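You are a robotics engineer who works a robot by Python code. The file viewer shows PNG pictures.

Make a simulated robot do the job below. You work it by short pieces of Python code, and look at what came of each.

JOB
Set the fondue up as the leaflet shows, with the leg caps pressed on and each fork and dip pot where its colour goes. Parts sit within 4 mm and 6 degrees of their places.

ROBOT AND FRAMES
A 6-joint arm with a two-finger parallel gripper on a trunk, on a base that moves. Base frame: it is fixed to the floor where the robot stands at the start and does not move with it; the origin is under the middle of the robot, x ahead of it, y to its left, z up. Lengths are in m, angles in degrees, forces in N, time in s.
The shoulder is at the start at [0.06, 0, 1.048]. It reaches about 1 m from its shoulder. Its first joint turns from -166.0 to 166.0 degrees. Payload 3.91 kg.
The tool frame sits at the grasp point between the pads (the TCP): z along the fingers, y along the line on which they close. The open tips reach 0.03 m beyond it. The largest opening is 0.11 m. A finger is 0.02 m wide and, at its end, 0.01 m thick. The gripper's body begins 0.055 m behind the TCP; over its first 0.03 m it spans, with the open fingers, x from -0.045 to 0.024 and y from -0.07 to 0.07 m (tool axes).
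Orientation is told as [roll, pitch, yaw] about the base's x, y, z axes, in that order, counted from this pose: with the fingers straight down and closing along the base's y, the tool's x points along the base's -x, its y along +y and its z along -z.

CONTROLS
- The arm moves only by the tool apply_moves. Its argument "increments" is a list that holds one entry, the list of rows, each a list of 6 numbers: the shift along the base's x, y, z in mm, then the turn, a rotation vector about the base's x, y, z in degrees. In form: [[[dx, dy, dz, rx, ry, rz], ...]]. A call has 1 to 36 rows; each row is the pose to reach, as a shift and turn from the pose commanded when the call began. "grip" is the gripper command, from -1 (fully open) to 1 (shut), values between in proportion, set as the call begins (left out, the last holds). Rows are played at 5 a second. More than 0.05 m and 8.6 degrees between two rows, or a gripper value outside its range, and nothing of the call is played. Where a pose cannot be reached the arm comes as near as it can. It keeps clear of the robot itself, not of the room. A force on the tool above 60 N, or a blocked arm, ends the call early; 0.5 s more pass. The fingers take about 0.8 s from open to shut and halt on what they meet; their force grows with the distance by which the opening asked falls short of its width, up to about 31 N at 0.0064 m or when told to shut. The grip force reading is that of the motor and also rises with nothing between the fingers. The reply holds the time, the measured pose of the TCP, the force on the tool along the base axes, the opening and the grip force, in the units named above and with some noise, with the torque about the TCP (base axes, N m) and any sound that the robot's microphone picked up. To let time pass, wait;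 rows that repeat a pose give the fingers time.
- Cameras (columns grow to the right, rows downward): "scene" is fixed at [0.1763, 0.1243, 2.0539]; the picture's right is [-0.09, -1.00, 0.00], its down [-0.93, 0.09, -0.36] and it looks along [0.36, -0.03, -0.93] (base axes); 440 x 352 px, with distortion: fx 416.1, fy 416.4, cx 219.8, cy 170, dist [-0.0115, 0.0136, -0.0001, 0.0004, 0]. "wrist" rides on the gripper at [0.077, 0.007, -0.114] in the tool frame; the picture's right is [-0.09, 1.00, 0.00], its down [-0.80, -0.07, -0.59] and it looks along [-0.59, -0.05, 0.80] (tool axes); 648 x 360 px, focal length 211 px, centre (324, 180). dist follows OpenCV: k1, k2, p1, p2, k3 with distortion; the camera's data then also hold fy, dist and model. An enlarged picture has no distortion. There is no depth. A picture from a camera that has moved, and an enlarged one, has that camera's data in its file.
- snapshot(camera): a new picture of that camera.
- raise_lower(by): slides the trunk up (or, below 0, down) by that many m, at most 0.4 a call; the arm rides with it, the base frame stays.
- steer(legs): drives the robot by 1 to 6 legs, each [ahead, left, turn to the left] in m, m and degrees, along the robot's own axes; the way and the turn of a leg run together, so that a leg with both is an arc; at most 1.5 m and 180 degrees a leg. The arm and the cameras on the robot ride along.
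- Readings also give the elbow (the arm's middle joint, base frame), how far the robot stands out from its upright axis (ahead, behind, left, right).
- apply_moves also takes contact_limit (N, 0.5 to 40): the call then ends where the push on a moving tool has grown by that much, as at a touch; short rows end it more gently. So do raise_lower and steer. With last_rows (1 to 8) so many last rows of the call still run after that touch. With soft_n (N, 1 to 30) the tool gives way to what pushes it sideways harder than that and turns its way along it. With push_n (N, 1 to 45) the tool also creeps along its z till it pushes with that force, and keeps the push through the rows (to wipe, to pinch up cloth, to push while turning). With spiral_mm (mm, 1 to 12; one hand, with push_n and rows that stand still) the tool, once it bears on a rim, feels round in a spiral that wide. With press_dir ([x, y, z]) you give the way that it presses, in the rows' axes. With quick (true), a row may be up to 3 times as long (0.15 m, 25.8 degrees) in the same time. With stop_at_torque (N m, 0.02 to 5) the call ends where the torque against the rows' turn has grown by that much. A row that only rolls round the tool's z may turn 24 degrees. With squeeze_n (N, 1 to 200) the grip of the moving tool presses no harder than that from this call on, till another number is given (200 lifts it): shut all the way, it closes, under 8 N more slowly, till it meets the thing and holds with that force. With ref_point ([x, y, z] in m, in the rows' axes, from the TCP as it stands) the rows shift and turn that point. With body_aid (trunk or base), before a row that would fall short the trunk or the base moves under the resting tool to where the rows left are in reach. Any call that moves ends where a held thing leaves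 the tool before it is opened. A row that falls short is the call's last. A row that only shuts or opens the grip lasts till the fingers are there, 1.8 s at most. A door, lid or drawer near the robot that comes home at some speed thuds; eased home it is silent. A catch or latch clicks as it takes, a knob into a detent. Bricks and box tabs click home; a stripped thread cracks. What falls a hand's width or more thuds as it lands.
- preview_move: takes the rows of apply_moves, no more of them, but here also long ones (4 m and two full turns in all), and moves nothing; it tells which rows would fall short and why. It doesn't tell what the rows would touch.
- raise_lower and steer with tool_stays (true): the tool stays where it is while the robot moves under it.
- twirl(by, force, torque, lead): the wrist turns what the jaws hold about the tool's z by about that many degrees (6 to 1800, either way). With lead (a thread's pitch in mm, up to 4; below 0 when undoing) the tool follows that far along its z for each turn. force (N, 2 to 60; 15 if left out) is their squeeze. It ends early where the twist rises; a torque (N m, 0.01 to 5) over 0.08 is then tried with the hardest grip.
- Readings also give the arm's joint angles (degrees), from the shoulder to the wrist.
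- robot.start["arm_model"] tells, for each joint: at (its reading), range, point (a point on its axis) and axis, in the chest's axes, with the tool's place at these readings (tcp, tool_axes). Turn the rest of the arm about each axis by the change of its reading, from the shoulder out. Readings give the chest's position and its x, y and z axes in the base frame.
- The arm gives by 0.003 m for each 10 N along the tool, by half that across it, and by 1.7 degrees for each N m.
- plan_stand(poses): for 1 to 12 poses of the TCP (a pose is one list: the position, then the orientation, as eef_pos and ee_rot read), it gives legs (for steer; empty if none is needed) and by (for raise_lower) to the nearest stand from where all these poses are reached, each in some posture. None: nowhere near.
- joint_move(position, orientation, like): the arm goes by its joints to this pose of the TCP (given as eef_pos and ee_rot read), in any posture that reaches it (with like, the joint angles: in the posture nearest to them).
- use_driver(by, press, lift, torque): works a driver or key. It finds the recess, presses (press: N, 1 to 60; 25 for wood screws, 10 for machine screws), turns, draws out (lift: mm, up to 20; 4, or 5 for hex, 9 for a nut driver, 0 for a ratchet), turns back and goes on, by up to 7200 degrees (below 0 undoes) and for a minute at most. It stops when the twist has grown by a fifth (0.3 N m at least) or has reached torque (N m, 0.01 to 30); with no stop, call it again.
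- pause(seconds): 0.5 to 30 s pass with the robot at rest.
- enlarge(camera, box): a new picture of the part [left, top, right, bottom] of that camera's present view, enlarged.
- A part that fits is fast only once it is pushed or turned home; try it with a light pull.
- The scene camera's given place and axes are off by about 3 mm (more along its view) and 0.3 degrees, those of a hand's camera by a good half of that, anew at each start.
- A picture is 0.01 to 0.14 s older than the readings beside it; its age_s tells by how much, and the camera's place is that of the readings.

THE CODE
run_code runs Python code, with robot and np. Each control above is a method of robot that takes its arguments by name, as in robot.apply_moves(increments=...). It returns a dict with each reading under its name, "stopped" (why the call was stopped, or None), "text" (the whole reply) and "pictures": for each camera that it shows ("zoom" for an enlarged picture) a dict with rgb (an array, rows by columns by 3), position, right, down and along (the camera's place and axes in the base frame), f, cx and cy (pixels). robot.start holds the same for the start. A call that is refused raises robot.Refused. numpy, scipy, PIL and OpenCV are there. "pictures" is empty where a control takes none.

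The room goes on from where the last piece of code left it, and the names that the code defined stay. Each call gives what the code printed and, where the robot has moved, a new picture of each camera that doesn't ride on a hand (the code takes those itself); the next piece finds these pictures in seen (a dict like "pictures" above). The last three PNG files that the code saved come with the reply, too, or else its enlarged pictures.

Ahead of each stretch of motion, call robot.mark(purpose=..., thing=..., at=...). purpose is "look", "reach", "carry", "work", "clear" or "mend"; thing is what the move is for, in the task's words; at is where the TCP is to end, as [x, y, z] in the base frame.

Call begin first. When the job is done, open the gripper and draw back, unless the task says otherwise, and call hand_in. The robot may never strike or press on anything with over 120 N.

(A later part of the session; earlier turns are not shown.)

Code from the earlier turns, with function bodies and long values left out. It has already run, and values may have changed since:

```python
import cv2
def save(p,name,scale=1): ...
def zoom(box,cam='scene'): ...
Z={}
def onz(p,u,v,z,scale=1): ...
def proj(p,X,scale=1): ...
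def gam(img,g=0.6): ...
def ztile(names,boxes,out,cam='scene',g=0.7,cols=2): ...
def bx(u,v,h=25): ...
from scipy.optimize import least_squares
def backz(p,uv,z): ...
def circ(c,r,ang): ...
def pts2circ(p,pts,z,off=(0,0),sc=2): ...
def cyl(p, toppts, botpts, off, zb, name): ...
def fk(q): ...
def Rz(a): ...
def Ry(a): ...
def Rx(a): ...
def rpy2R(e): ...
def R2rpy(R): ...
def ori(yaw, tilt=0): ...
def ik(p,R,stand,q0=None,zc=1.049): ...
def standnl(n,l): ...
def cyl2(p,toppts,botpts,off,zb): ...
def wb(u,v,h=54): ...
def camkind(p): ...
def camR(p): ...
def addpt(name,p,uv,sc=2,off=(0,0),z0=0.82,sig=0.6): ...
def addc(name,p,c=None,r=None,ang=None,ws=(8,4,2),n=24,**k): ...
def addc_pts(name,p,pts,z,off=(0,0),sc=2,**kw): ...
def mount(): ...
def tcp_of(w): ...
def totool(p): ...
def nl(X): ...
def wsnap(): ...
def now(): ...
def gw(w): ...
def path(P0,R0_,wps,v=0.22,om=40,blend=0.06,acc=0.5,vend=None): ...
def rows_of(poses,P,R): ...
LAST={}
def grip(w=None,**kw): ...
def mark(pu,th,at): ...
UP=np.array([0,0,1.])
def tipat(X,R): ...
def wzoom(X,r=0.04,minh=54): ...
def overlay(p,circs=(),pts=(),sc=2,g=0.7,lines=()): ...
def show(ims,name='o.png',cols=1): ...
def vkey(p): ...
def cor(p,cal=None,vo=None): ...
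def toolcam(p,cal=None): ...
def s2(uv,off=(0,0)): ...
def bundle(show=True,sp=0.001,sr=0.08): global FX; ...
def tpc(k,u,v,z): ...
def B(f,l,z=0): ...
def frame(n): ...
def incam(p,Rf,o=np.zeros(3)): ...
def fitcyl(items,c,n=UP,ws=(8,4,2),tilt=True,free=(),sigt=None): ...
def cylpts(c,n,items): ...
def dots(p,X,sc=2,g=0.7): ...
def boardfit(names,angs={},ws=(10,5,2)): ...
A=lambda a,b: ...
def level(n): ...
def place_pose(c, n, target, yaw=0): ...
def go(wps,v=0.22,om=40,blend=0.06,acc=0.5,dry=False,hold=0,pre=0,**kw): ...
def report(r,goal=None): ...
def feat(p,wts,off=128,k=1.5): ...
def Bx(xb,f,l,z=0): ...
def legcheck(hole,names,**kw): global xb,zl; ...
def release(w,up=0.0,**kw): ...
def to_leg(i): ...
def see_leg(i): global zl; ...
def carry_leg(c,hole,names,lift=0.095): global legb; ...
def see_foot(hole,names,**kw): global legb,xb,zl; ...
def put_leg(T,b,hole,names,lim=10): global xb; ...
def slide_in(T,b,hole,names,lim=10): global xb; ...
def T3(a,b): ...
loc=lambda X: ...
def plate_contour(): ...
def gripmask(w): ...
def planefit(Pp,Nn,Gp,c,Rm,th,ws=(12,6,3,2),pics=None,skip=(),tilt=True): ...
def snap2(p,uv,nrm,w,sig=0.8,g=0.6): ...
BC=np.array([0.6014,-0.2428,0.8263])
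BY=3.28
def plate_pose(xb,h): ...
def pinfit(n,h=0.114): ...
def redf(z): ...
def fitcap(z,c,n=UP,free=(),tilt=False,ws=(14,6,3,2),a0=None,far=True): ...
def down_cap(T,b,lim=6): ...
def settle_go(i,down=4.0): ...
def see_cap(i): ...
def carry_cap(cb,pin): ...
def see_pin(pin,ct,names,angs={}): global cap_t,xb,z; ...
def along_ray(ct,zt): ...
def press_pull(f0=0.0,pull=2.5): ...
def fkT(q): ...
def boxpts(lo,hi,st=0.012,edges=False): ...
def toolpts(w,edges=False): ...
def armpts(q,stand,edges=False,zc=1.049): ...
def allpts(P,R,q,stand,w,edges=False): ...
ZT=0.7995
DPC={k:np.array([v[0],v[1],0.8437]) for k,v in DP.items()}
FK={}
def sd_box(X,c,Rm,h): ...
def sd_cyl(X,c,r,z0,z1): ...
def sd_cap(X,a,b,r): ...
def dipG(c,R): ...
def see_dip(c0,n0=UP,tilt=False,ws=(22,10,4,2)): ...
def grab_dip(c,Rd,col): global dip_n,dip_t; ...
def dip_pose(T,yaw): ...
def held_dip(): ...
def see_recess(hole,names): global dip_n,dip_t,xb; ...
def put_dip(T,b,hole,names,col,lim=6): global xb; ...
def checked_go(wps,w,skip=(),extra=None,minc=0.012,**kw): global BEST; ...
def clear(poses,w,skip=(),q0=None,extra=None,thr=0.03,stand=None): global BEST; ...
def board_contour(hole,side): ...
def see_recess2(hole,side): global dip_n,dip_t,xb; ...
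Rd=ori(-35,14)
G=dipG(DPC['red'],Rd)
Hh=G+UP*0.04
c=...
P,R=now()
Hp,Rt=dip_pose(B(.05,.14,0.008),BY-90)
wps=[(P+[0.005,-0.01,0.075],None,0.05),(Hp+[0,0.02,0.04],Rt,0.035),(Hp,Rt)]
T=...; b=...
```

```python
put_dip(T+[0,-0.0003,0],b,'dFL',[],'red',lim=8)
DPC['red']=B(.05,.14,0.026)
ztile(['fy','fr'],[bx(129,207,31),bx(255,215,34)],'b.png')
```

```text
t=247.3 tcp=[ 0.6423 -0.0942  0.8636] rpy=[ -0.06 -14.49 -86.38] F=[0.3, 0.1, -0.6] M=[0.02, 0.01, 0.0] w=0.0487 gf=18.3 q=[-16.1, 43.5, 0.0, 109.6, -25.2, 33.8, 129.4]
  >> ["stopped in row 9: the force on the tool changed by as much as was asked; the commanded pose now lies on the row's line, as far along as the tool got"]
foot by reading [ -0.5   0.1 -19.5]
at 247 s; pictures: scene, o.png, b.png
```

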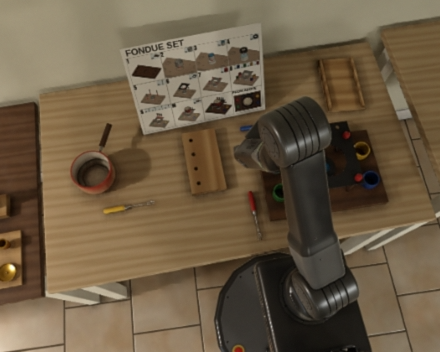

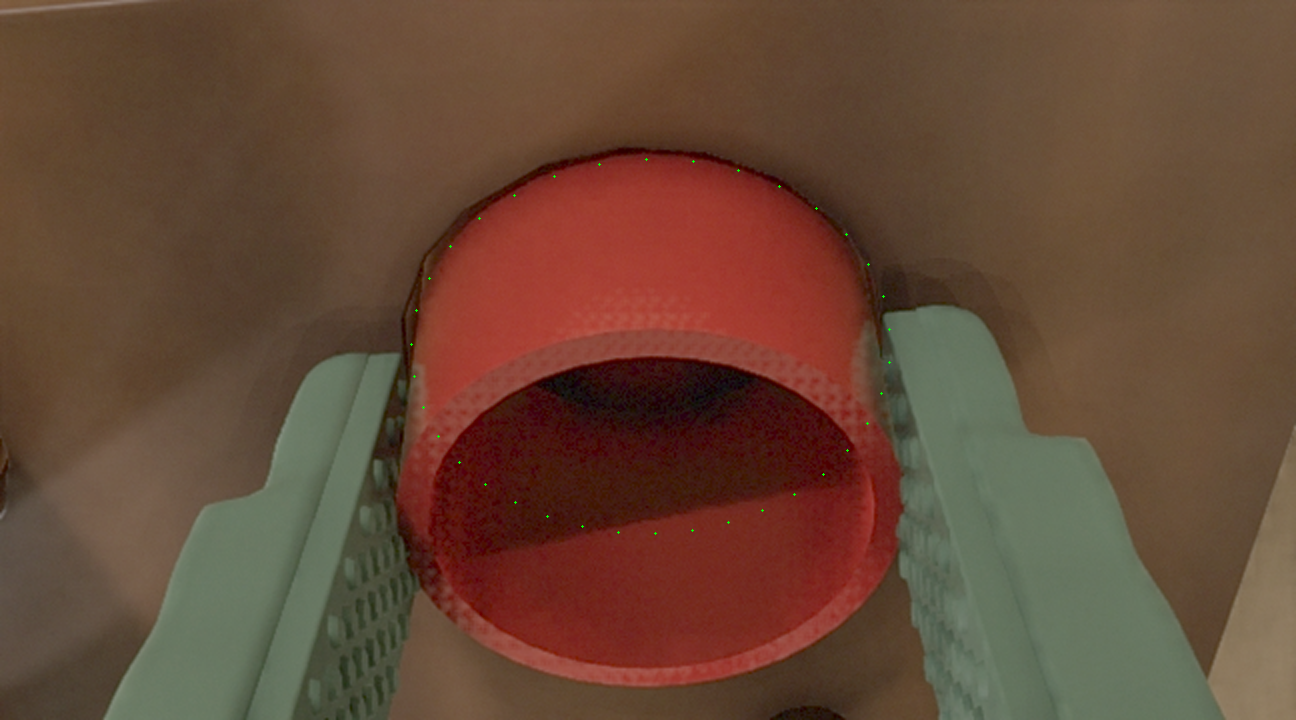

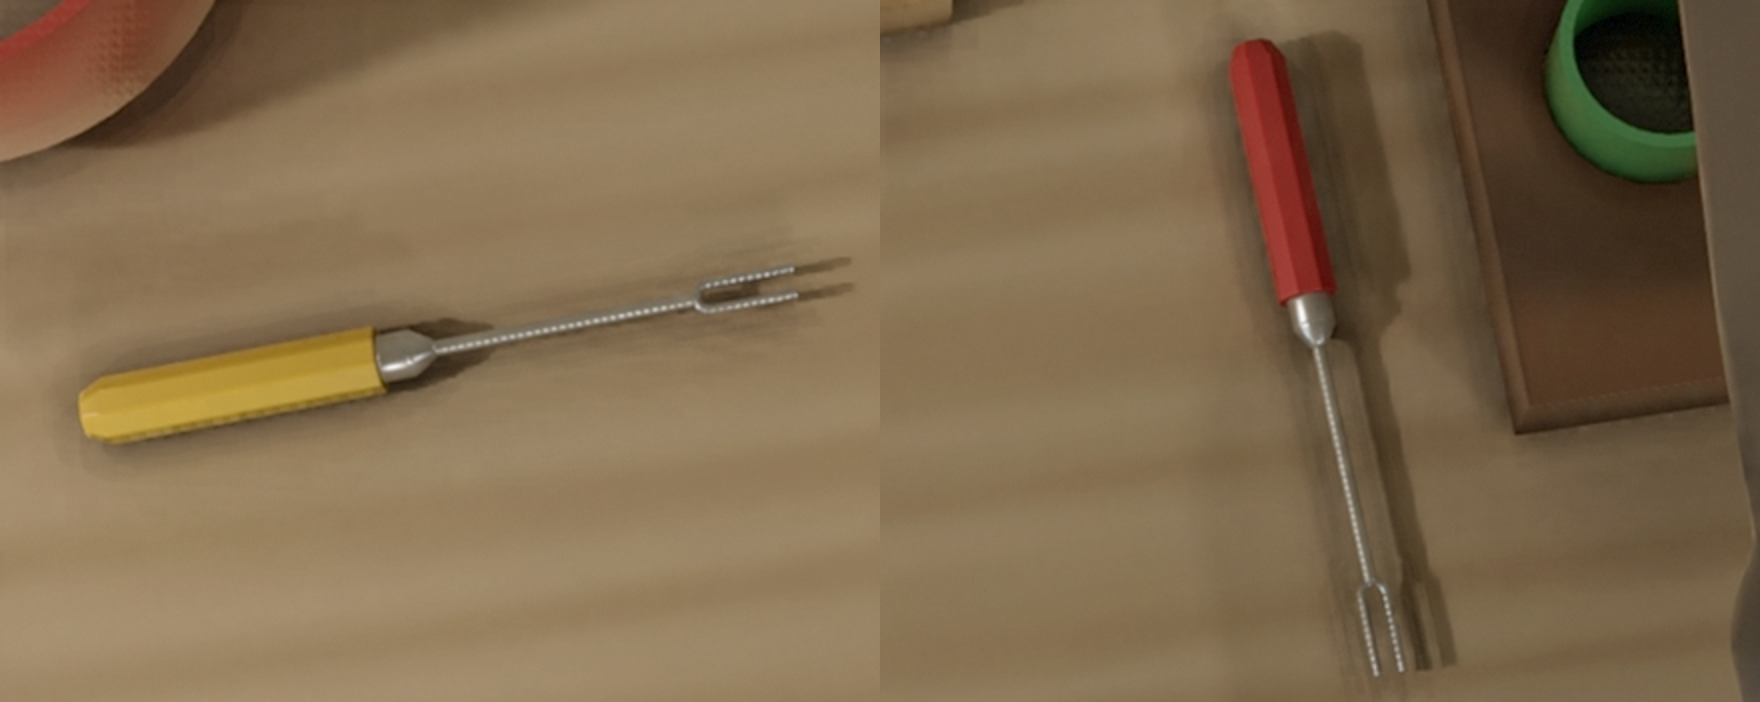

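```python
zy,zr=cor(Z['fy']),cor(Z['fr']);ZF=ZT+0.0068
py=[onz(zy,u,v,ZF,2) for u,v in [(80,414),(379,360),(412,355),(436,350),(697,300),(795,269),(798,295),(374,327),(386,393),(408,331),(415,379)]]
pr=[onz(zr,u-880,v,ZF,2) for u,v in [(1254,41),(1307,299),(1313,326),(1317,346),(1370,586),(1376,676),(1401,671),(1281,304),(1335,292),(1290,312),(1334,308)]]
for p in (py,pr):
    tip=(p[5]+p[6])/2;d=(tip-p[0])/np.linalg.norm(tip-p[0]);e=np.cross(UP,d)
    print(p[0],np.degrees(np.arctan2(d[1],d[0])),[(round((x-p[0])@d*1000,1),round((x-p[0])@e*1000,1)) for x in p])
FK['yellow']=(py[0],(py[5]+py[6])/2);FK['red']=(pr[0],(pr[5]+pr[6])/2)
z8=cor(Z['v8']);save(Z['v8'],'w.png',2)
def toolpts(w,edges=False):
    o={};hw=0.057
    o['tip']=np.vstack([boxpts([-.01,s*w/2 if s>0 else -w/2-.01,.01],[.01,w/2+.01 if s>0 else -w/2,.03],.005,edges) for s in(1,-1)])
    o['finger']=np.vstack([boxpts([-.01,w/2 if s>0 else -w/2-.016,-.055],[.01,w/2+.016 if s>0 else -w/2,.01],.008,edges) for s in(1,-1)])
    o['body']=np.vstack([boxpts([-.045,-hw,-.085],[.024,hw,-.055],.012,edges),boxpts([-.045,-hw,-.135],[.032,hw,-.085],.012,edges)])
    o['camera']=np.vstack([boxpts([.062,-.008,-.142],[.102,.022,-.100],.012,edges),boxpts([.02,0,-.15],[.08,.014,-.122],.012,edges)])
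    return o
def fork_grasp(k,al=42,dy=0,s=0.026,h=0.002):
    E,Tp=FK[k];d=(Tp-E)*[1,1,0];d/=np.linalg.norm(d);R=ori(np.degrees(np.arctan2(d[1],d[0]))+dy,al)
    C=np.r_[(E+s*d)[:2],ZT+h];return C-R@[0.01,0,0.03],R
for k in ['yellow','green','blue','red']:
  for al,dy in [(42,0),(38,0),(42,12),(42,-12)]:
    G,R=fork_grasp(k,al,dy);print(k,al,dy,end=' ');clear([(G+UP*0.04,R),(G,R)],0.026,skip=('fork_'+k,'tip/table','finger/table'),thr=0.025)
FH=dict(red=.051,yellow=.017,green=-.017,blue=-.051)
for k,y in [('red',93.3),('red',-86.7),('yellow',-86.7),('blue',-86.7)]:
    R=ori(y,-48);C=B(.102,FH[k],.104+0.039);G=C-R@[0.006,0,0.026];print('put',k,y,end=' ');clear([(G+UP*0.1,R),(G,R)],0.026,thr=0.025)
```

```text
[0.5452 0.445  0.8063] -84.47595691560775 [(np.float64(0.0), np.float64(0.0)), (np.float64(65.6), np.float64(-0.2)), (np.float64(72.9), np.float64(-0.5)), (np.float64(78.2), np.float64(-0.4)), (np.float64(136.0), np.float64(0.1)), (np.float64(158.2), np.float64(3.0)), (np.float64(158.0), np.float64(-3.0)), (np.float64(65.4), np.float64(7.5)), (np.float64(66.3), np.float64(-8.0)), (np.float64(72.6), np.float64(5.1)), (np.float64(72.9), np.float64(-6.1))]
[ 0.5684 -0.0143  0.8063] -175.4725922041942 [(np.float64(0.0), np.float64(0.0)), (np.float64(66.0), np.float64(-0.4)), (np.float64(72.8), np.float64(-0.4)), (np.float64(77.8), np.float64(-0.4)), (np.float64(136.9), np.float64(0.0)), (np.float64(158.0), np.float64(-3.0)), (np.float64(157.9), np.float64(3.0)), (np.float64(66.1), np.float64(-6.8)), (np.float64(65.5), np.float64(6.5)), (np.float64(68.5), np.float64(-5.1)), (np.float64(69.3), np.float64(5.5))]
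yellow 42 0 n 2 ik err 0 q end [-67.1  85.8   0.   23.1 -16.3 109.8 156.7] min [-67.1  82.3   0.   23.1 -16.5 109.8 155.9] max [-67.1  85.8   0.   24.3 -16.3 112.1 156.7] step 3.5
    {'body/fpot': (0, 1)}
yellow 38 0 n 2 ik err 0 q end [-66.8  82.6   0.   28.5 -14.7 104.  157.4] min [-66.8  79.1   0.   28.5 -14.9 104.  156.7] max [-66.7  82.6   0.   29.3 -14.7 106.5 157.4] step 3.5
    {'body/fpot': (1, 1)}
yellow 42 12 n 2 ik err 0 q end [-69.1  82.7   0.   31.4 -22.  102.  149.2] min [-69.1  79.1   0.   31.4 -22.2 102.  148.2] max [-69.1  82.7   0.   32.4 -22.  104.3 149.2] step 3.6
    {'body/fpot': (12, 1)}
yellow 42 -12 n 2 ik err 8.4 q end [-65.   87.6   0.   17.8  -9.9 115.  165.8] min [-65.1  82.7   0.   17.8 -10.  115.  165.6] max [-65.   87.6   0.   21.9  -9.9 115.  165.8] step 4.9
    {'body/fpot': (-11, 1), 'finger/fpot': (17, 1)}
green 42 0 n 2 ik err 0 q end [-16.9  61.1   0.   90.9 -49.9  56.  147.4] min [-17.1  56.5   0.   90.9 -49.9  56.  143.8] max [-16.9  61.1   0.   91.3 -47.8  58.9 147.4] step 4.6
    {'finger/board': (4, 1), 'finger/fork_blue': (10, 1), 'tip/board': (10, 1), 'tip/fork_blue': (11, 1)}
green 38 0 n 2 ik err 0 q end [-15.8  59.7   0.   91.4 -47.5  52.9 144.6] min [-16.   55.1   0.   91.4 -47.5  52.9 140.8] max [-15.8  59.7   0.   91.7 -45.1  56.  144.6] step 4.6
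    {'finger/board': (4, 1), 'finger/fork_blue': (10, 1), 'tip/board': (10, 1), 'tip/fork_blue': (11, 1)}
green 42 12 n 2 ik err 0 q end [-16.3  59.3   0.   97.8 -62.3  48.7 149. ] min [-16.7  54.4   0.   97.8 -62.3  48.7 144.1] max [-16.3  59.3   0.   98.3 -58.7  51.  149. ] step 4.9
    {'finger/board': (1, 1), 'tip/board': (8, 1), 'tip/fork_blue': (10, 1), 'finger/fork_blue': (12, 1), 'body/dip_red': (19, 1)}
green 42 -12 n 2 ik err 0 q end [-16.4  63.    0.   83.9 -40.3  63.7 148. ] min [-16.5  58.6   0.   83.9 -40.3  63.7 145.3] max [-16.4  63.    0.   84.4 -39.1  66.7 148. ] step 4.4
    {'finger/board': (6, 1), 'tip/board': (8, 1), 'finger/fork_blue': (8, 1), 'tip/fork_blue': (11, 1)}
blue 42 0 n 2 ik err 0 q end [-24.3  66.1   0.   75.1 -40.3  67.  142.7] min [-24.3  62.    0.   75.1 -40.3  67.  140.3] max [-24.3  66.1   0.   75.7 -39.4  69.8 142.7] step 4.1
    {'camera/rack': (14, 1), 'body/leaflet': (21, 1)}
blue 38 0 n 2 ik err 0 q end [-23.3  64.7   0.   76.1 -38.   63.8 140.7] min [-23.4  60.6   0.   76.1 -38.   63.8 138.3] max [-23.3  64.7   0.   76.5 -36.9  66.8 140.7] step 4.1
    {'body/leaflet': (23, 1), 'camera/rack': (24, 1)}
blue 42 12 n 2 ik err 0 q end [-24.7  63.9   0.   82.5 -49.   58.5 141.3] min [-24.8  59.5   0.   82.5 -49.   58.5 138.1] max [-24.7  63.9   0.   83.  -47.3  61.2 141.3] step 4.4
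    {'camera/rack': (14, 1)}
blue 42 -12 n 2 ik err 0 q end [-23.1  68.5   0.   67.9 -33.1  75.2 145.7] min [-23.2  64.5   0.   67.9 -33.1  75.2 143.8] max [-23.1  68.5   0.   68.5 -32.6  78.  145.7] step 4.0
    {'camera/leaflet': (7, 1), 'body/leaflet': (11, 1), 'camera/rack': (22, 1), 'finger/leaflet': (24, 1)}
red 42 0 n 2 ik err 0 q end [ -18.6   56.9    0.    92.3   13.5   71.6 -169.8] min [ -18.6   51.8    0.    92.3   13.2   71.6 -169.8] max [ -18.6   56.9    0.    93.    13.5   75.9 -168.8] step 5.1
    {'finger/board': (16, 1), 'body/dip_red': (18, 1), 'tip/board': (21, 1)}
red 38 0 n 2 ik err 0 q end [ -19.1   55.     0.    94.8   13.2   67.  -169.4] min [ -19.1   49.7    0.    94.8   12.8   67.  -169.4] max [ -19.1   55.     0.    95.5   13.2   71.6 -168.3] step 5.3
    {'finger/board': (15, 1), 'tip/board': (21, 1), 'body/dip_red': (22, 1)}
red 42 12 n 2 ik err 9.6 q end [ -23.2   57.2    0.    92.5    7.5   71.8 -172. ] min [ -23.2   52.1    0.    92.5    7.5   71.8 -172. ] max [ -23.    57.2    0.    93.2    7.5   76.2 -172. ] step 5.1
    {'finger/board': (16, 1), 'tip/board': (19, 1)}
red 42 -12 n 2 ik err 0 q end [ -14.7   56.4    0.    92.9   19.1   70.4 -165.6] min [ -14.7   51.1    0.    92.9   18.7   70.4 -165.6] max [ -14.7   56.4    0.    93.6   19.1   74.7 -164.1] step 5.3
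    {'camera/board': (10, 1), 'finger/board': (12, 1), 'body/dip_red': (18, 1), 'tip/board': (19, 1)}
put red 93.3 n 2 ik err 0 q end [-15.1  40.9   0.  102.1 -50.9  66.1 -38.9] min [-15.6  31.    0.   97.1 -50.9  66.1 -50.6] max [-15.1  40.9   0.  102.1 -46.8  76.2 -38.9] step 11.7
    {'tip/caps': (8, 1), 'finger/caps': (20, 1), 'tip/plate': (24, 1)}
put red -86.7 n 2 ik err 0 q end [26.1 44.3  0.  78.2 43.  84.2 50.7] min [26.1 35.6  0.  73.9 42.9 84.2 50.7] max [26.1 44.3  0.  78.2 43.  93.7 59.5] step 9.5
    {'tip/caps': (18, 1), 'tip/plate': (24, 1)}
put yellow -86.7 n 2 ik err 0 q end [29.3 45.9  0.  75.  41.4 87.1 49.7] min [29.3 37.5  0.  70.7 41.4 87.1 49.7] max [29.3 45.9  0.  75.  41.7 96.7 58. ] step 9.6
    {'tip/plate': (24, 1)}
put blue -86.7 n 2 ik err 0 q end [35.2 49.8  0.  67.5 38.5 93.2 48.1] min [35.2 42.1  0.  63.1 38.5 93.2 48.1] max [ 35.2  49.8   0.   67.5  39.6 102.7  55.7] step 9.5
    {'tip/caps': (8, 1), 'finger/caps': (20, 1), 'tip/plate': (24, 1)}
at 247 s; pictures: w.png
```

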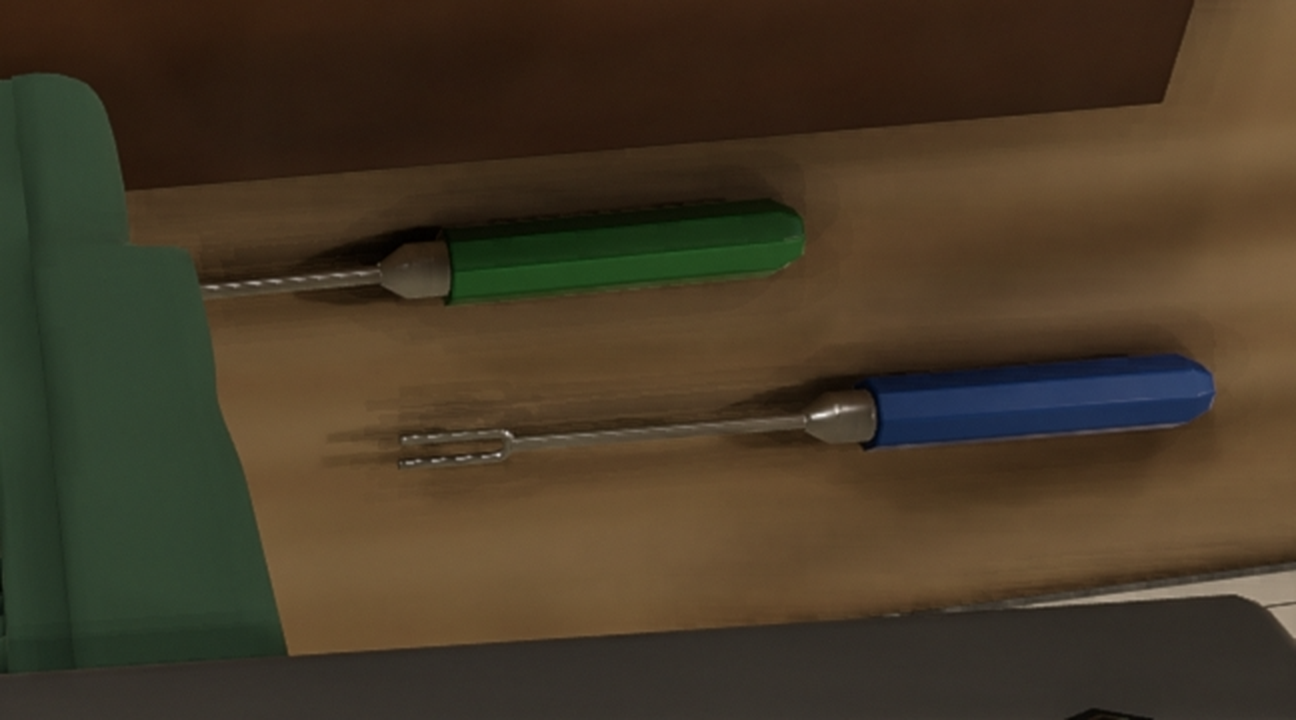

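```python
for k,(a,b_) in dict(green=((805,234),(380,274)),blue=((1214,385),(400,452))).items():
    E=onz(z8,*a,ZF,2);Tp=onz(z8,*b_,ZF,2);d=(Tp-E)/np.linalg.norm(Tp-E);print(k,E,np.degrees(np.arctan2(d[1],d[0])),np.linalg.norm(Tp-E),FK[k][0]);FK[k]=(E+[0.0003,0.0008,0],E+[0.0003,0.0008,0]+0.158*d)
P,R=now();mark('clear','red dip pot',P+UP*0.05)
release(0.068)
G,Rf=fork_grasp('yellow',42,16,s=0.028);Hh=G+UP*0.04
clear([(Hh,Rf),(G,Rf)],0.034,skip=('fork_yellow','tip/table','finger/table'))
mark('reach','yellow fork',G)
wps=[(P+[0,0.012,0.06],None,0.05),(Hh+[-0.015,-0.05,0.04],Rf,0.05),(Hh,Rf)]
if checked_go(wps,0.068,skip=('tip/dip_red','finger/dip_red','tip/board'),minc=0.018):
    save(LAST['w'],'w.png',2)
```

```text
green [ 0.7485 -0.0965  0.8063] -85.83655956295992 0.07861120612576536 [ 0.7514 -0.0985  0.8065]
blue [ 0.7853 -0.0078  0.8063] -86.28589152722216 0.15885307952286476 [ 0.7896 -0.0082  0.8065]
t=248.1 tcp=[ 0.6424 -0.094   0.863 ] rpy=[ -0.09 -14.46 -86.3 ] F=[0.1, -0.5, 0.3] M=[0.03, -0.02, -0.03] w=0.0675 gf=0.1 q=[-16.0, 43.6, 0.0, 109.6, -25.2, 33.8, 129.4]
  >> ['mean force: [-0.36, 0.41, 0.3]']
n 2 ik err 0 q end [-69.6  81.3   0.   34.9 -23.9  98.7 147.1] min [-69.6  77.7   0.   34.9 -24.   98.7 146.1] max [-69.6  81.3   0.   35.9 -23.9 101.1 147.1] step 3.6
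    {'body/fpot': (15, 1), 'finger/fpot': (29, 0)}
n 16 ik err 0 q end [-69.6  77.7   0.   35.9 -24.  101.1 146.1] min [-69.6  36.6   0.   35.9 -24.4  34.9 127.1] max [-16.2  77.7   0.  109.6 -21.5 101.1 151.3] step 10.2
    {'finger/fpot': (12, 15), 'tip/fpot': (18, 15), 'finger/dip_green': (27, 0)}
NOT MOVED 0.012008161620402732
at 248 s; pictures: scene
```

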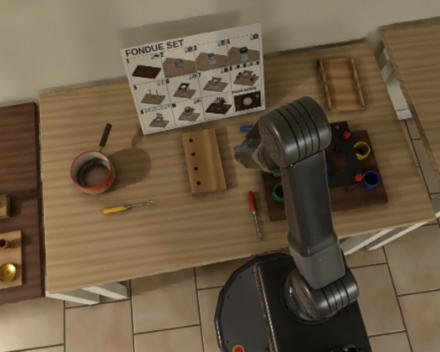

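```python
P,R=now();mark('clear','red dip pot',P+UP*0.035)
go([(P+[0,0.006,0.035],None)])
P,R=now();mark('reach','yellow fork',G)
wps=[(P+[0,0.05,0.025],None,0.05),(Hh+[-0.015,-0.05,0.04],Rf,0.05),(Hh,Rf)]
if checked_go(wps,0.034,skip=('tip/dip_red','finger/dip_red'),minc=0.018,grip=gw(0.034)):
    save(LAST['w'],'w.png',2)
def fork_pts(E,d,up=UP):
    e=np.cross(up,d);e/=np.linalg.norm(e)
    return [(E+e*s*0.0066+d*0.005,E+e*s*0.0066+d*0.065) for s in(1,-1)]+[(E+d*0.078,E+d*0.136)]+[(E+e*s*0.003+d*0.138,E+e*s*0.003+d*0.158) for s in (1,-1)]
E,Tp=FK['yellow'];d=(Tp-E)/np.linalg.norm(Tp-E)
uv=proj(cor(wsnap()),np.array([E,Tp]));zk=zoom(wb(*uv.mean(0),75),'wrist')
show([overlay(zk,pts=[E],lines=fork_pts(E,d),g=0.6)])
```

```text
t=249.2 tcp=[ 0.6416 -0.0877  0.8983] rpy=[ -0.06 -14.4  -86.36] F=[-0.9, -0.4, -0.9] M=[-0.02, 0.0, 0.0] w=0.0675 gf=0.0 q=[-17.1, 38.7, 0.0, 108.3, -21.7, 39.6, 126.2] err=[-0.8  0.3  0.3] [ 0.06 -0.02 -0.05]
n 15 ik err 0 q end [-69.6  77.7   0.   35.9 -24.  101.1 146.1] min [-69.6  37.5   0.   35.9 -24.   40.2 126.8] max [-18.2  77.7   0.  108.3 -19.8 101.1 151.2] step 10.1
    {'finger/fpot': (29, 14)}
t=253.4 tcp=[0.5457 0.4299 0.8707] rpy=[  0.1  -41.95 -68.46] F=[-0.2, -0.4, -0.4] M=[-0.05, -0.03, 0.0] w=0.0336 gf=0.1 q=[-69.3, 77.6, 0.0, 35.7, -24.4, 101.0, 145.7] err=[2.5 1.  0.2] [ 0.07 -0.05  0.08]
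at 253 s; pictures: scene, w.png, o.png
```

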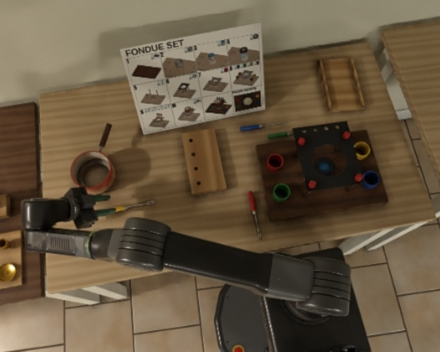

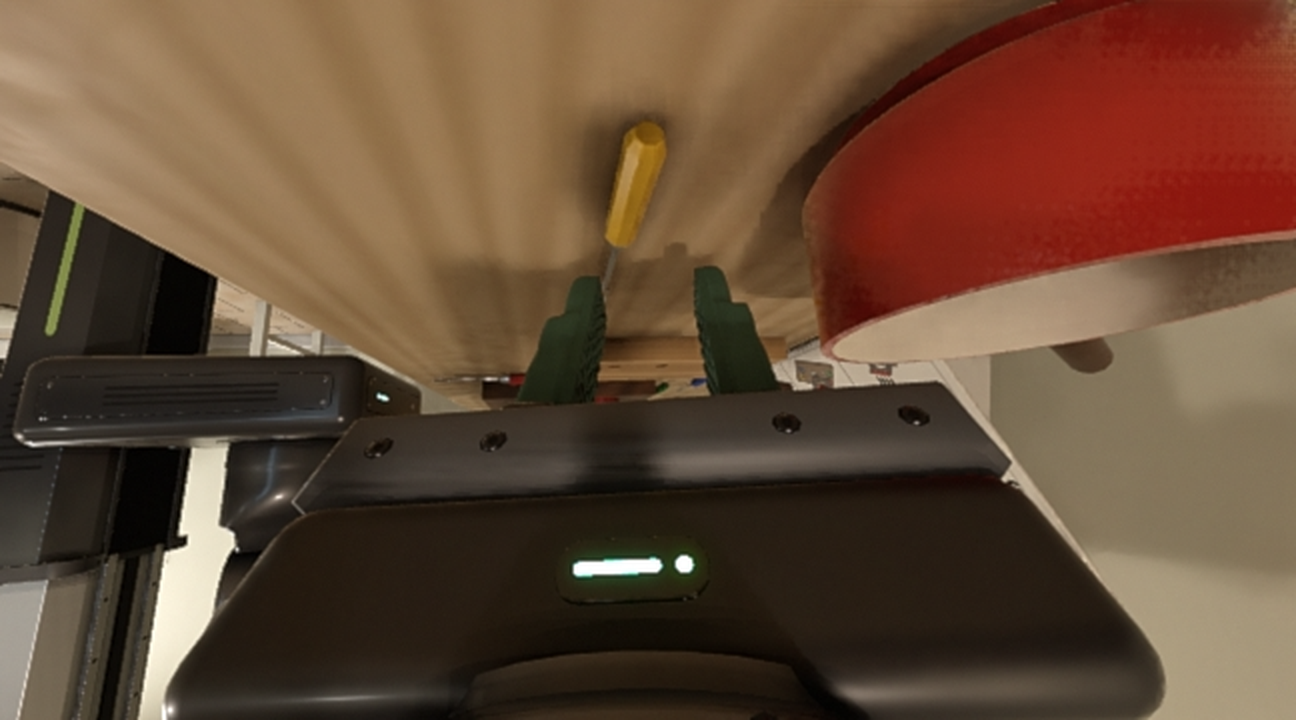

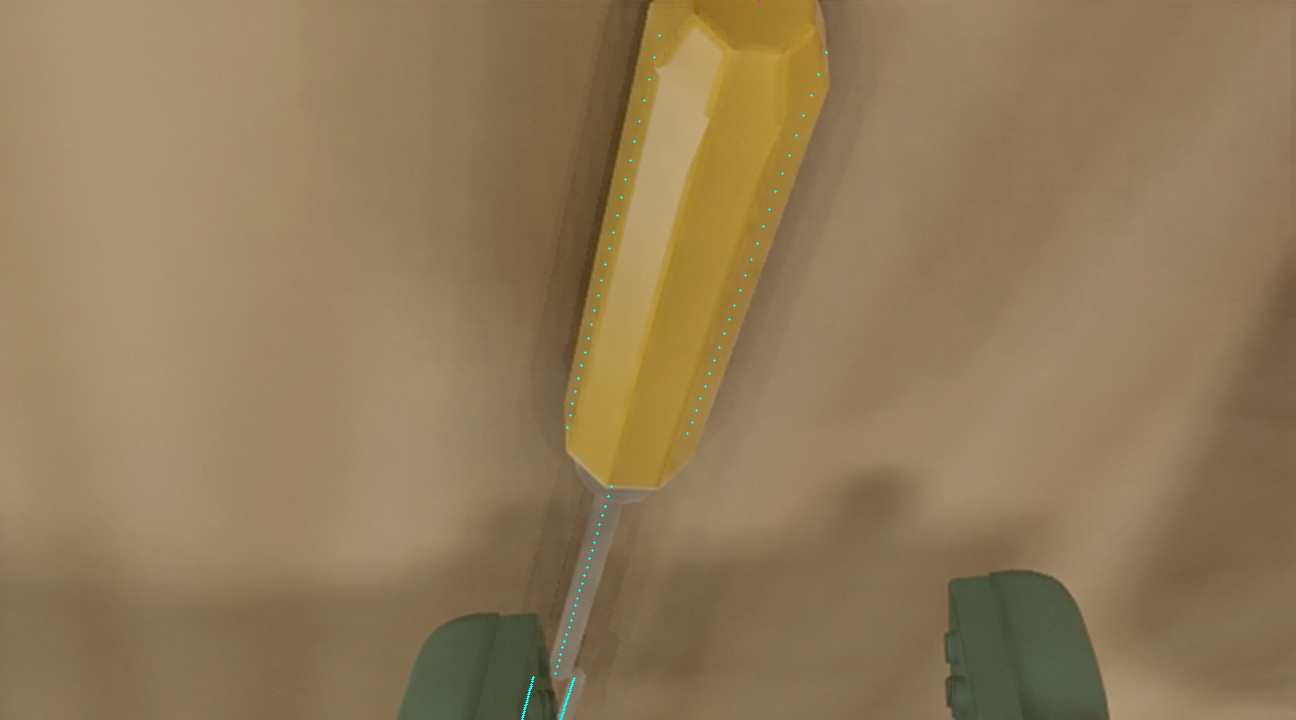

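```python
Z['potside']=zoom([395,0,648,190],'wrist')
G=G+[0.0003,0,0]
go([(G,Rf)],v=0.08)
grip(None,squeeze_n=25)
P,R=now()
zk=zoom(wb(325,135,75),'wrist');show([gam(zk['rgb'],0.6)])
zz=zoom(bx(129,207,35));show([cv2.resize(gam(zk['rgb'],0.6),None,fx=2,fy=2),cv2.resize(gam(zz['rgb'],0.6),None,fx=2,fy=2)])
```

```text
t=254.6 tcp=[0.5424 0.4283 0.8325] rpy=[  0.17 -42.07 -68.6 ] F=[-0.5, 0.0, 0.4] M=[-0.01, 0.01, -0.02] w=0.0336 gf=0.0 q=[-69.5, 80.8, 0.0, 35.7, -24.1, 98.3, 147.2] err=[-1.1 -0.6  2. ] [-0.02 -0.15 -0.  ]
t=255.8 tcp=[0.5418 0.429  0.8305] rpy=[ -0.1  -42.16 -68.79] F=[0.4, 0.4, 0.2] M=[-0.01, -0.02, 0.01] w=0.0135 gf=24.4 q=[-69.5, 81.0, 0.0, 35.0, -23.9, 98.9, 147.2]
  >> ['mean force: [-0.07, 0.15, 0.23]']
at 256 s; pictures: scene, o.png
```

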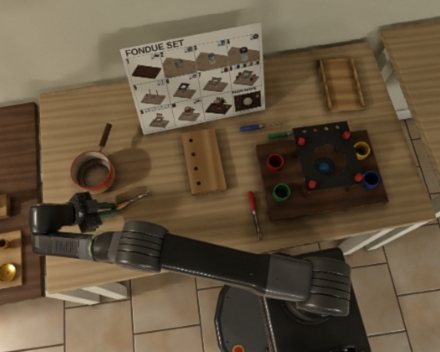

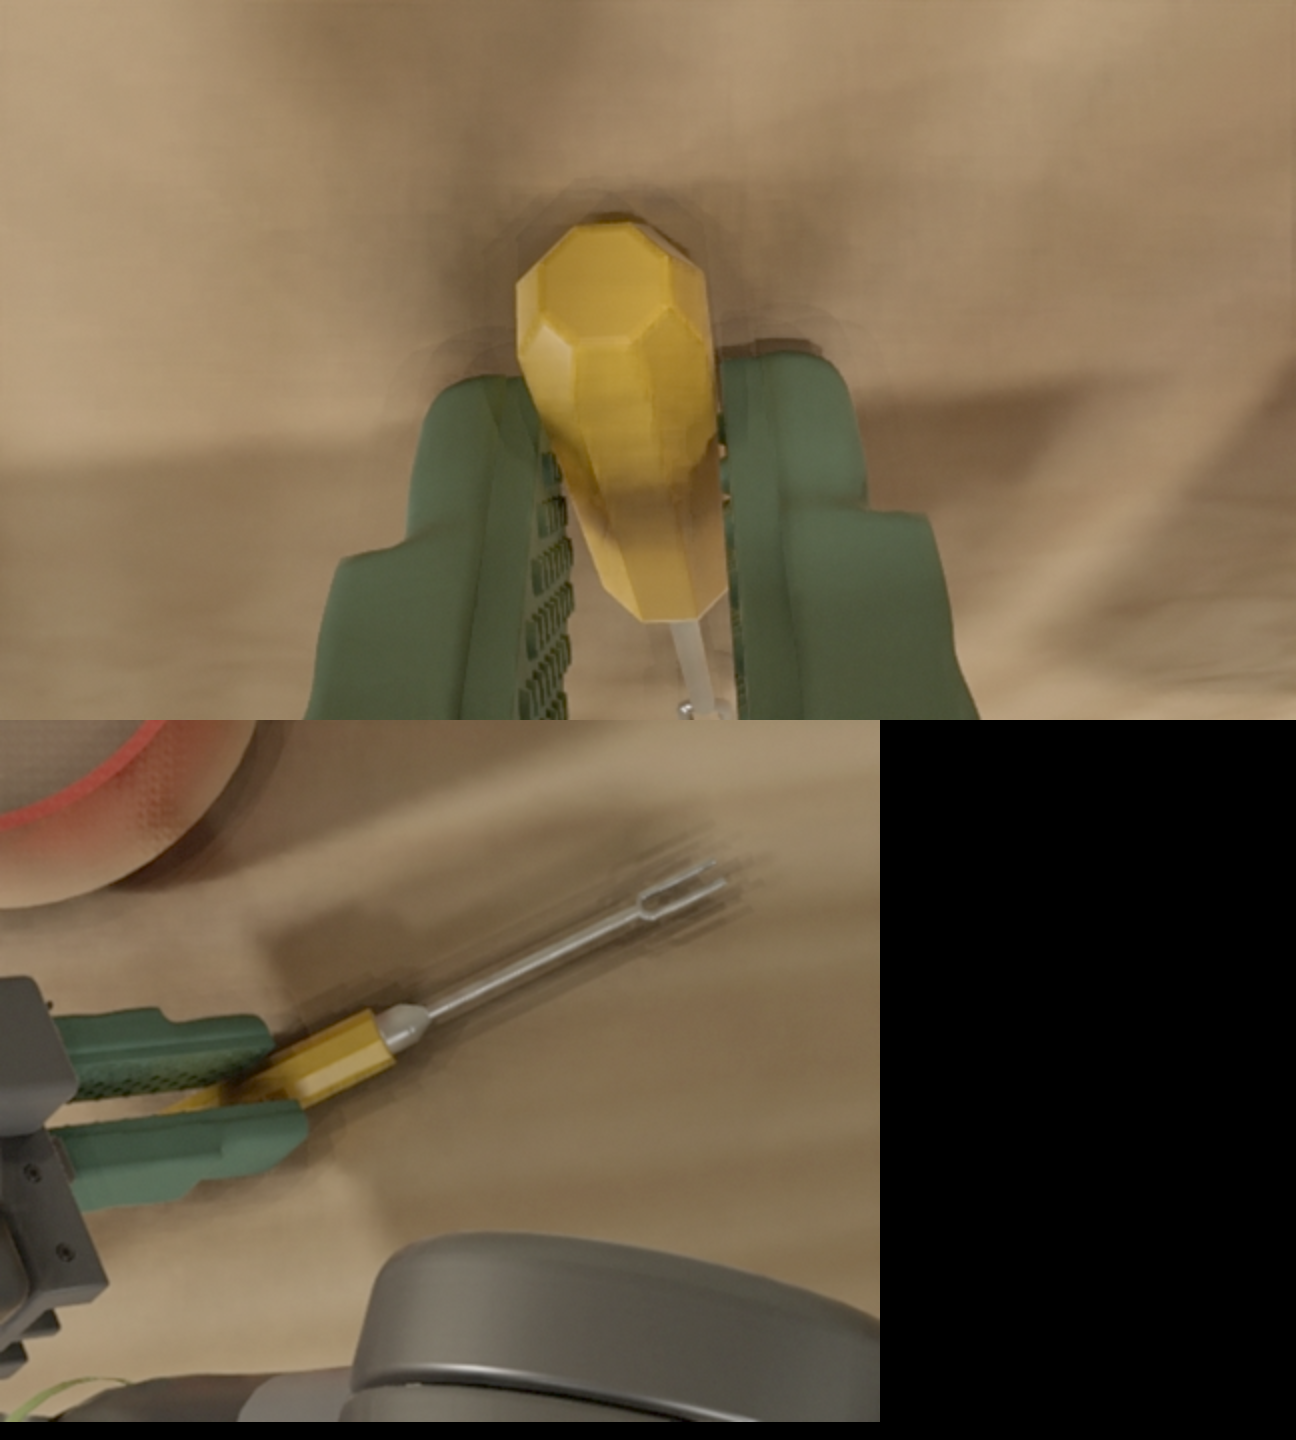

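```python
def fitfork(obs,E0,d0,prior=True):
    """obs: (picture, s along fork, pixel at scale 2); returns end point and direction (base frame)"""
    P,R=now()
    def un(x):
        d=d0+R@np.array([x[3],x[4],x[5]]);return x[:3],d/np.linalg.norm(d)
    def f(x):
        E,d=un(x);o=[(proj(cor(p),E+s*d)[0]-s2(uv))/sg for p,s,uv,sg in obs]
        return np.concatenate(o+[(x[:3]-E0)/0.004,x[3:]/0.05,[R[:,1]@(E+0.028*d-P)/0.0003]])
    s=least_squares(f,np.r_[E0,0,0,0],x_scale=1e-3);E,d=un(s.x)
    print('fork in tool: end',(R.T@(E-P)*1000).round(1),'dir',(R.T@d).round(3),'tip',(R.T@(E+.158*d-P)*1000).round(1),'res',s.fun[:2*len(obs)].round(1))
    return E,d
d0=np.r_[np.cos(np.radians(-68.8)),np.sin(np.radians(-68.8)),0];E0=np.r_[(P+R@[.01,0,.03])[:2],ZF]-0.028*d0
E,d=fitfork([(zk,0,(604,282),1),(zk,0.136,(703,708),2),(zz,0.0655,(383,1037-720),1.5),(zz,0.158,(721,871-720),1.5)],E0,d0)
fE,fd=R.T@(E-P),R.T@d
zt=zoom(wb(335,178,54),'wrist');show([overlay(zt,lines=fork_pts(E,d),g=0.6)])
def fork_pose(T,yaw):
    # tool pose with the fork upright and its tip at T
    Rt=ori(yaw,-48);Rt=level(-(Rt@fd))@Rt
    return np.array(T)-Rt@(fE+0.158*fd),Rt
def held_fork(): return np.array([fE+s*fd for s in np.linspace(0,0.158,17)])
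Hp,Rt=fork_pose(B(.102,FH['yellow'],.104+0.012),BY-90);print(Hp,R2rpy(Rt))
wps=[(P+[-0.008,-0.01,0.08],None,0.05),([0.62,0.12,1.08],ori(-80,-5),0.12),(Hp+[0,0.02,0.025],Rt,0.025),(Hp,Rt)]
_=clear(path(P,R,wps),0.014,q0=LAST['r']['joint angles'],extra=held_fork(),skip=('fork_yellow','table'))
```

```text
fork in tool: end [25.8 -0.6  9.2] dir [-0.746  0.022  0.666] tip [-92.1   2.9 114.4] res [0.  0.  0.6 0.2 0.  0.6 0.2 0.5]
[ 0.704  -0.244   1.0872] [ -1.9059  48.2345 -88.139 ]
n 21 ik err 0 q end [29.3 37.6  0.  69.8 41.5 98.1 59.6] min [-69.9  19.8   0.   35.5 -23.6  64.5  59.6] max [ 29.3  80.3   0.   89.9  41.8 100.4 147.6] step 9.5
    {'held/plate': (12, 20), 'body/fpot': (22, 0), 'held/caps': (22, 17)}
at 256 s; pictures: o.png
```

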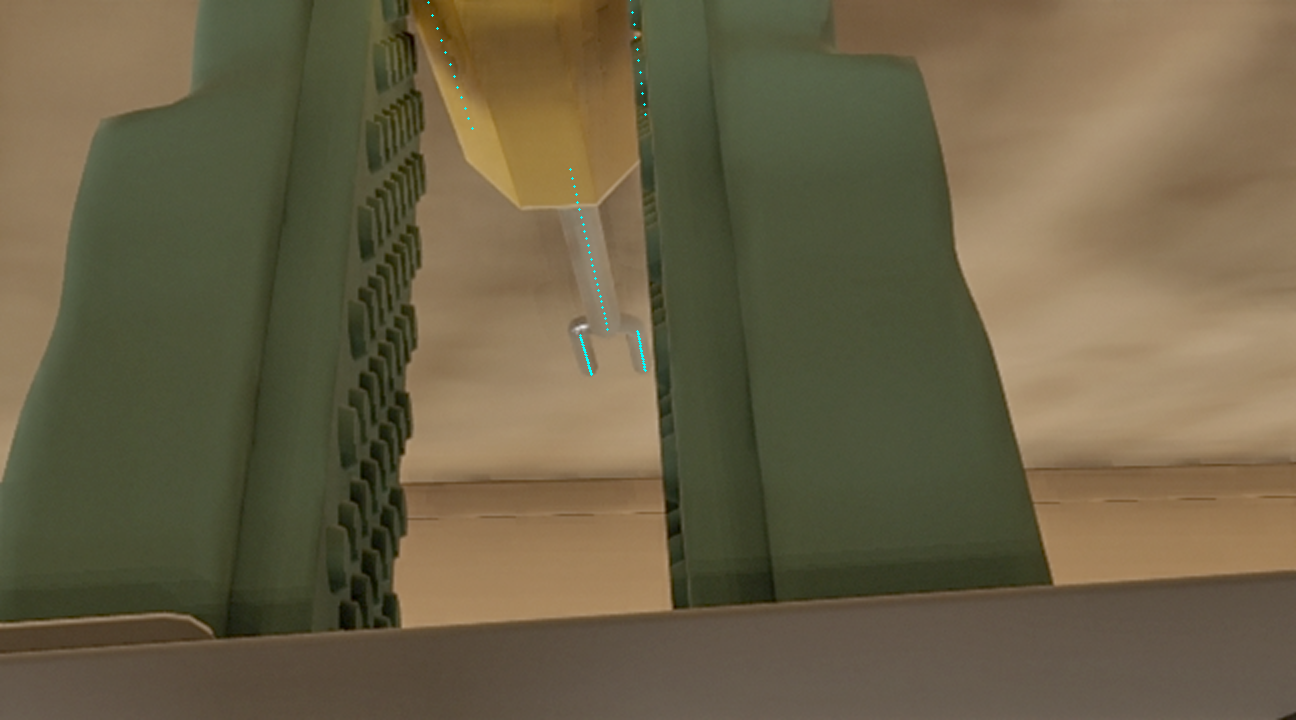

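```python
wps=[(P+[-0.008,-0.01,0.08],None,0.05),([0.62,0.12,1.09],ori(-80,-5),0.12),(Hp+[0,0.02,0.033],Rt,0.03),(Hp,Rt)]
mark('carry','yellow fork',Hp-UP*0.105)
go(wps)
save(LAST['w'],'w.png',1.5)
def see_hole(k):
    global zt
    P,R=now();tip=P+R@(fE+0.158*fd)
    T=B(.102,FH[k],.104);zt=zoom(wb(*proj(cor(wsnap()),tip)[0],40),'wrist')
    show([overlay(zt,[np.r_[T,0.0058]],lines=fork_pts(P+R@fE,R@fd,up=np.cross(R@fd,R[:,1]))[2:],g=0.5)])
    print('tip-nominal',(tip-T)*1000,'lean',np.degrees((R@fd)[:2]));return T,tip
T,tip=see_hole('yellow')
```

```text
t=261.4 tcp=[ 0.7048 -0.2463  1.0865] rpy=[ -1.97  48.43 -88.29] F=[0.4, -0.2, -0.1] M=[0.03, -0.01, 0.02] w=0.0134 gf=25.1 q=[29.1, 37.6, 0.0, 69.4, 41.8, 98.3, 60.0] err=[ 0.8 -2.3 -0.8] [ 0.19  0.05 -0.11]
tip-nominal [ 0.7511 -1.7879 11.3142] lean [-0.0471  0.1945]
at 261 s; pictures: scene, w.png, o.png
```

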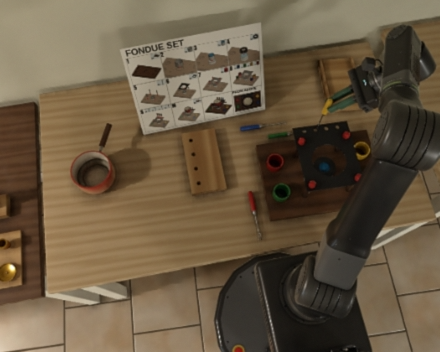

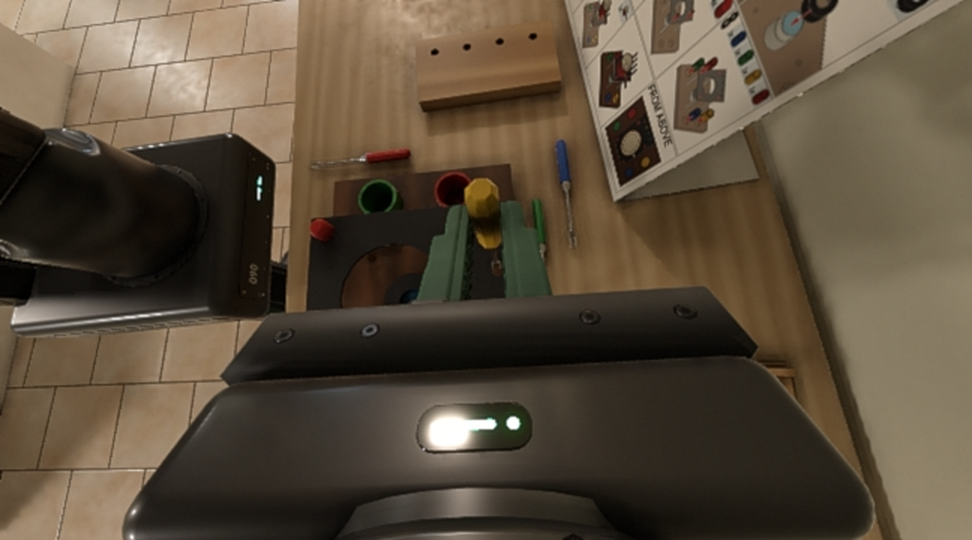

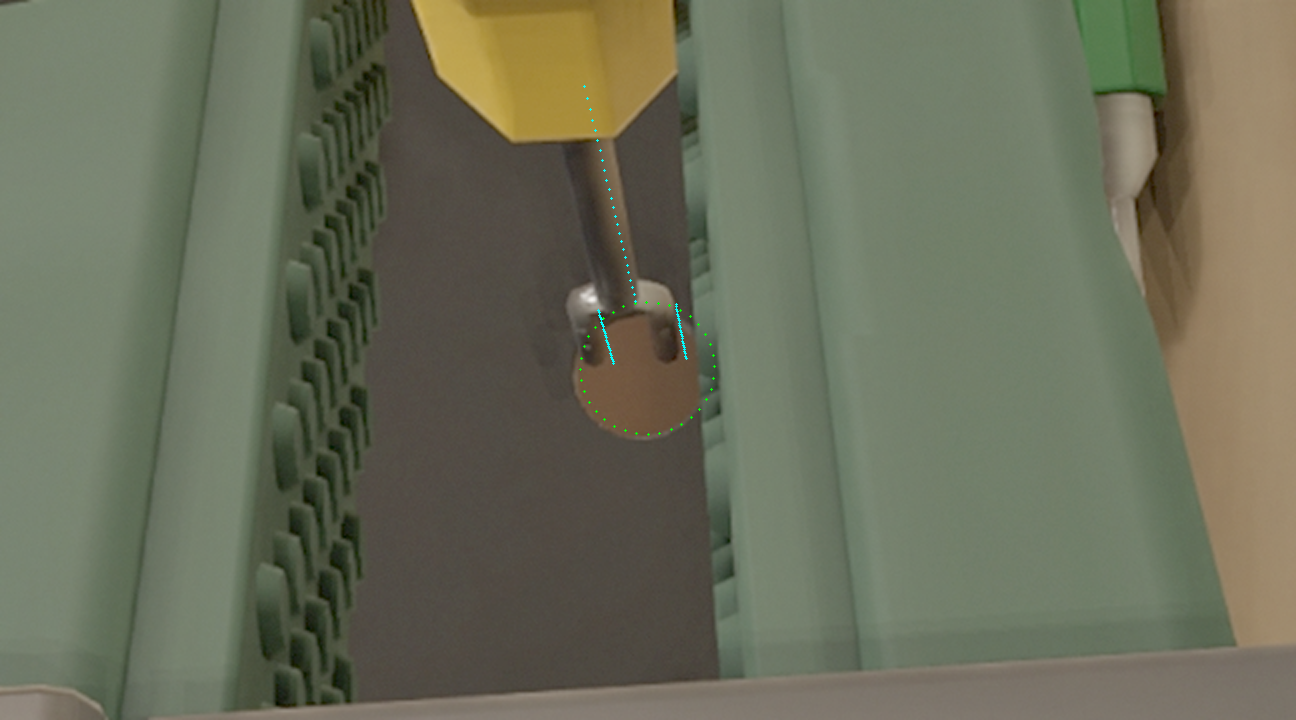

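```python
def refit_tip(tip_px,hole_px,zt):
    global fd,fE
    P,R=now();tip=P+R@(fE+0.158*fd)
    t2=backz(cor(zt),s2(tip_px),tip[2])[0];S=fE+0.028*fd
    fd=(R.T@(t2-P)-S);fd/=np.linalg.norm(fd);fE=S-0.028*fd
    T=backz(cor(zt),s2(hole_px),BC[2]+0.104)[0];print('tip-hole',(t2-T)*1000,'lean',np.degrees((R@fd)[:2]),'fd',fd);return T,t2
T,tip=refit_tip((631,355),(641,373),zt)
def sink_fork(T,k,depth=0.078,lim=3):
    P,R=now();Rt=level(-(R@fd))@R;tp=Rt@(fE+0.158*fd)
    mark('carry',k+' fork',T-UP*0.093-tp)
    poses=[(T+UP*h-tp,Rt) for h in [0.007,0.003,-0.002]+list(np.linspace(-0.012,-depth,6))]
    report(robot.apply_moves(increments=[rows_of(poses,P,R)],contact_limit=lim),poses[-1])
    P,R=now();print('tip-hole',(P+R@(fE+0.158*fd)-T)*1000)
    z=zoom(wb(325,160,60),'wrist');zz=zoom(bx(325,122,30));show([gam(z['rgb'],0.5),gam(zz['rgb'],0.5)],cols=2)
sink_fork(T,'yellow',0.097,lim=4)
```

```text
tip-hole [-0.2489 -0.8422 11.3142] lean [-0.7152  0.4083] fd [-0.7431  0.0107  0.6691]
t=266.6 tcp=[ 0.701  -0.2457  0.9821] rpy=[ -0.87  47.79 -87.37] F=[0.3, 0.5, 0.3] M=[0.02, 0.01, 0.01] w=0.0134 gf=24.8 q=[29.1, 45.6, 0.0, 75.0, 41.3, 87.3, 50.4] err=[-2.2 -1.3  3.7] [-0.21 -0.04  0.11]
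  >> ["stopped in row 9: the force on the tool changed by as much as was asked; the commanded pose now lies on the row's line, as far along as the tool got"]
tip-hole [ -2.1842  -1.8555 -93.3633]
at 267 s; pictures: scene, o.png
```

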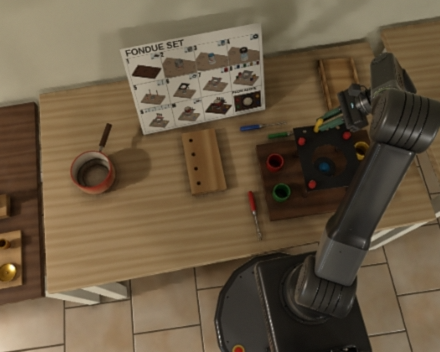

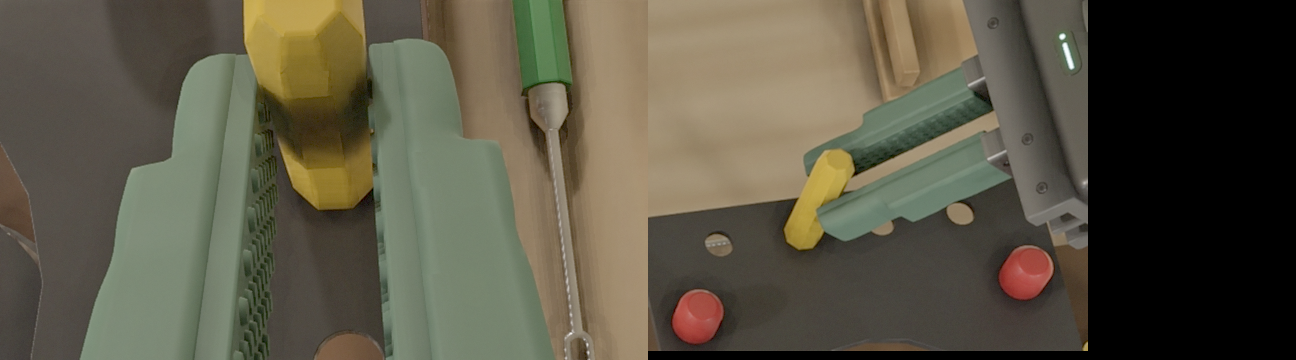

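```python
import inspect
s=robot.snapshot(camera='scene')['pictures']['scene'];save(s,'s.png',2)
z=zoom(bx(315,135,70));save(z,'z.png',2)
w=wsnap();save(w,'w.png',2)
P,R=now();print(P,R)
```

```text
[ 0.701  -0.2457  0.9821] [[-0.0309  0.9983 -0.0492]
 [ 0.6712  0.0572  0.7391]
 [ 0.7407 -0.0102 -0.6718]]
at 267 s; pictures: s.png, z.png, w.png
```

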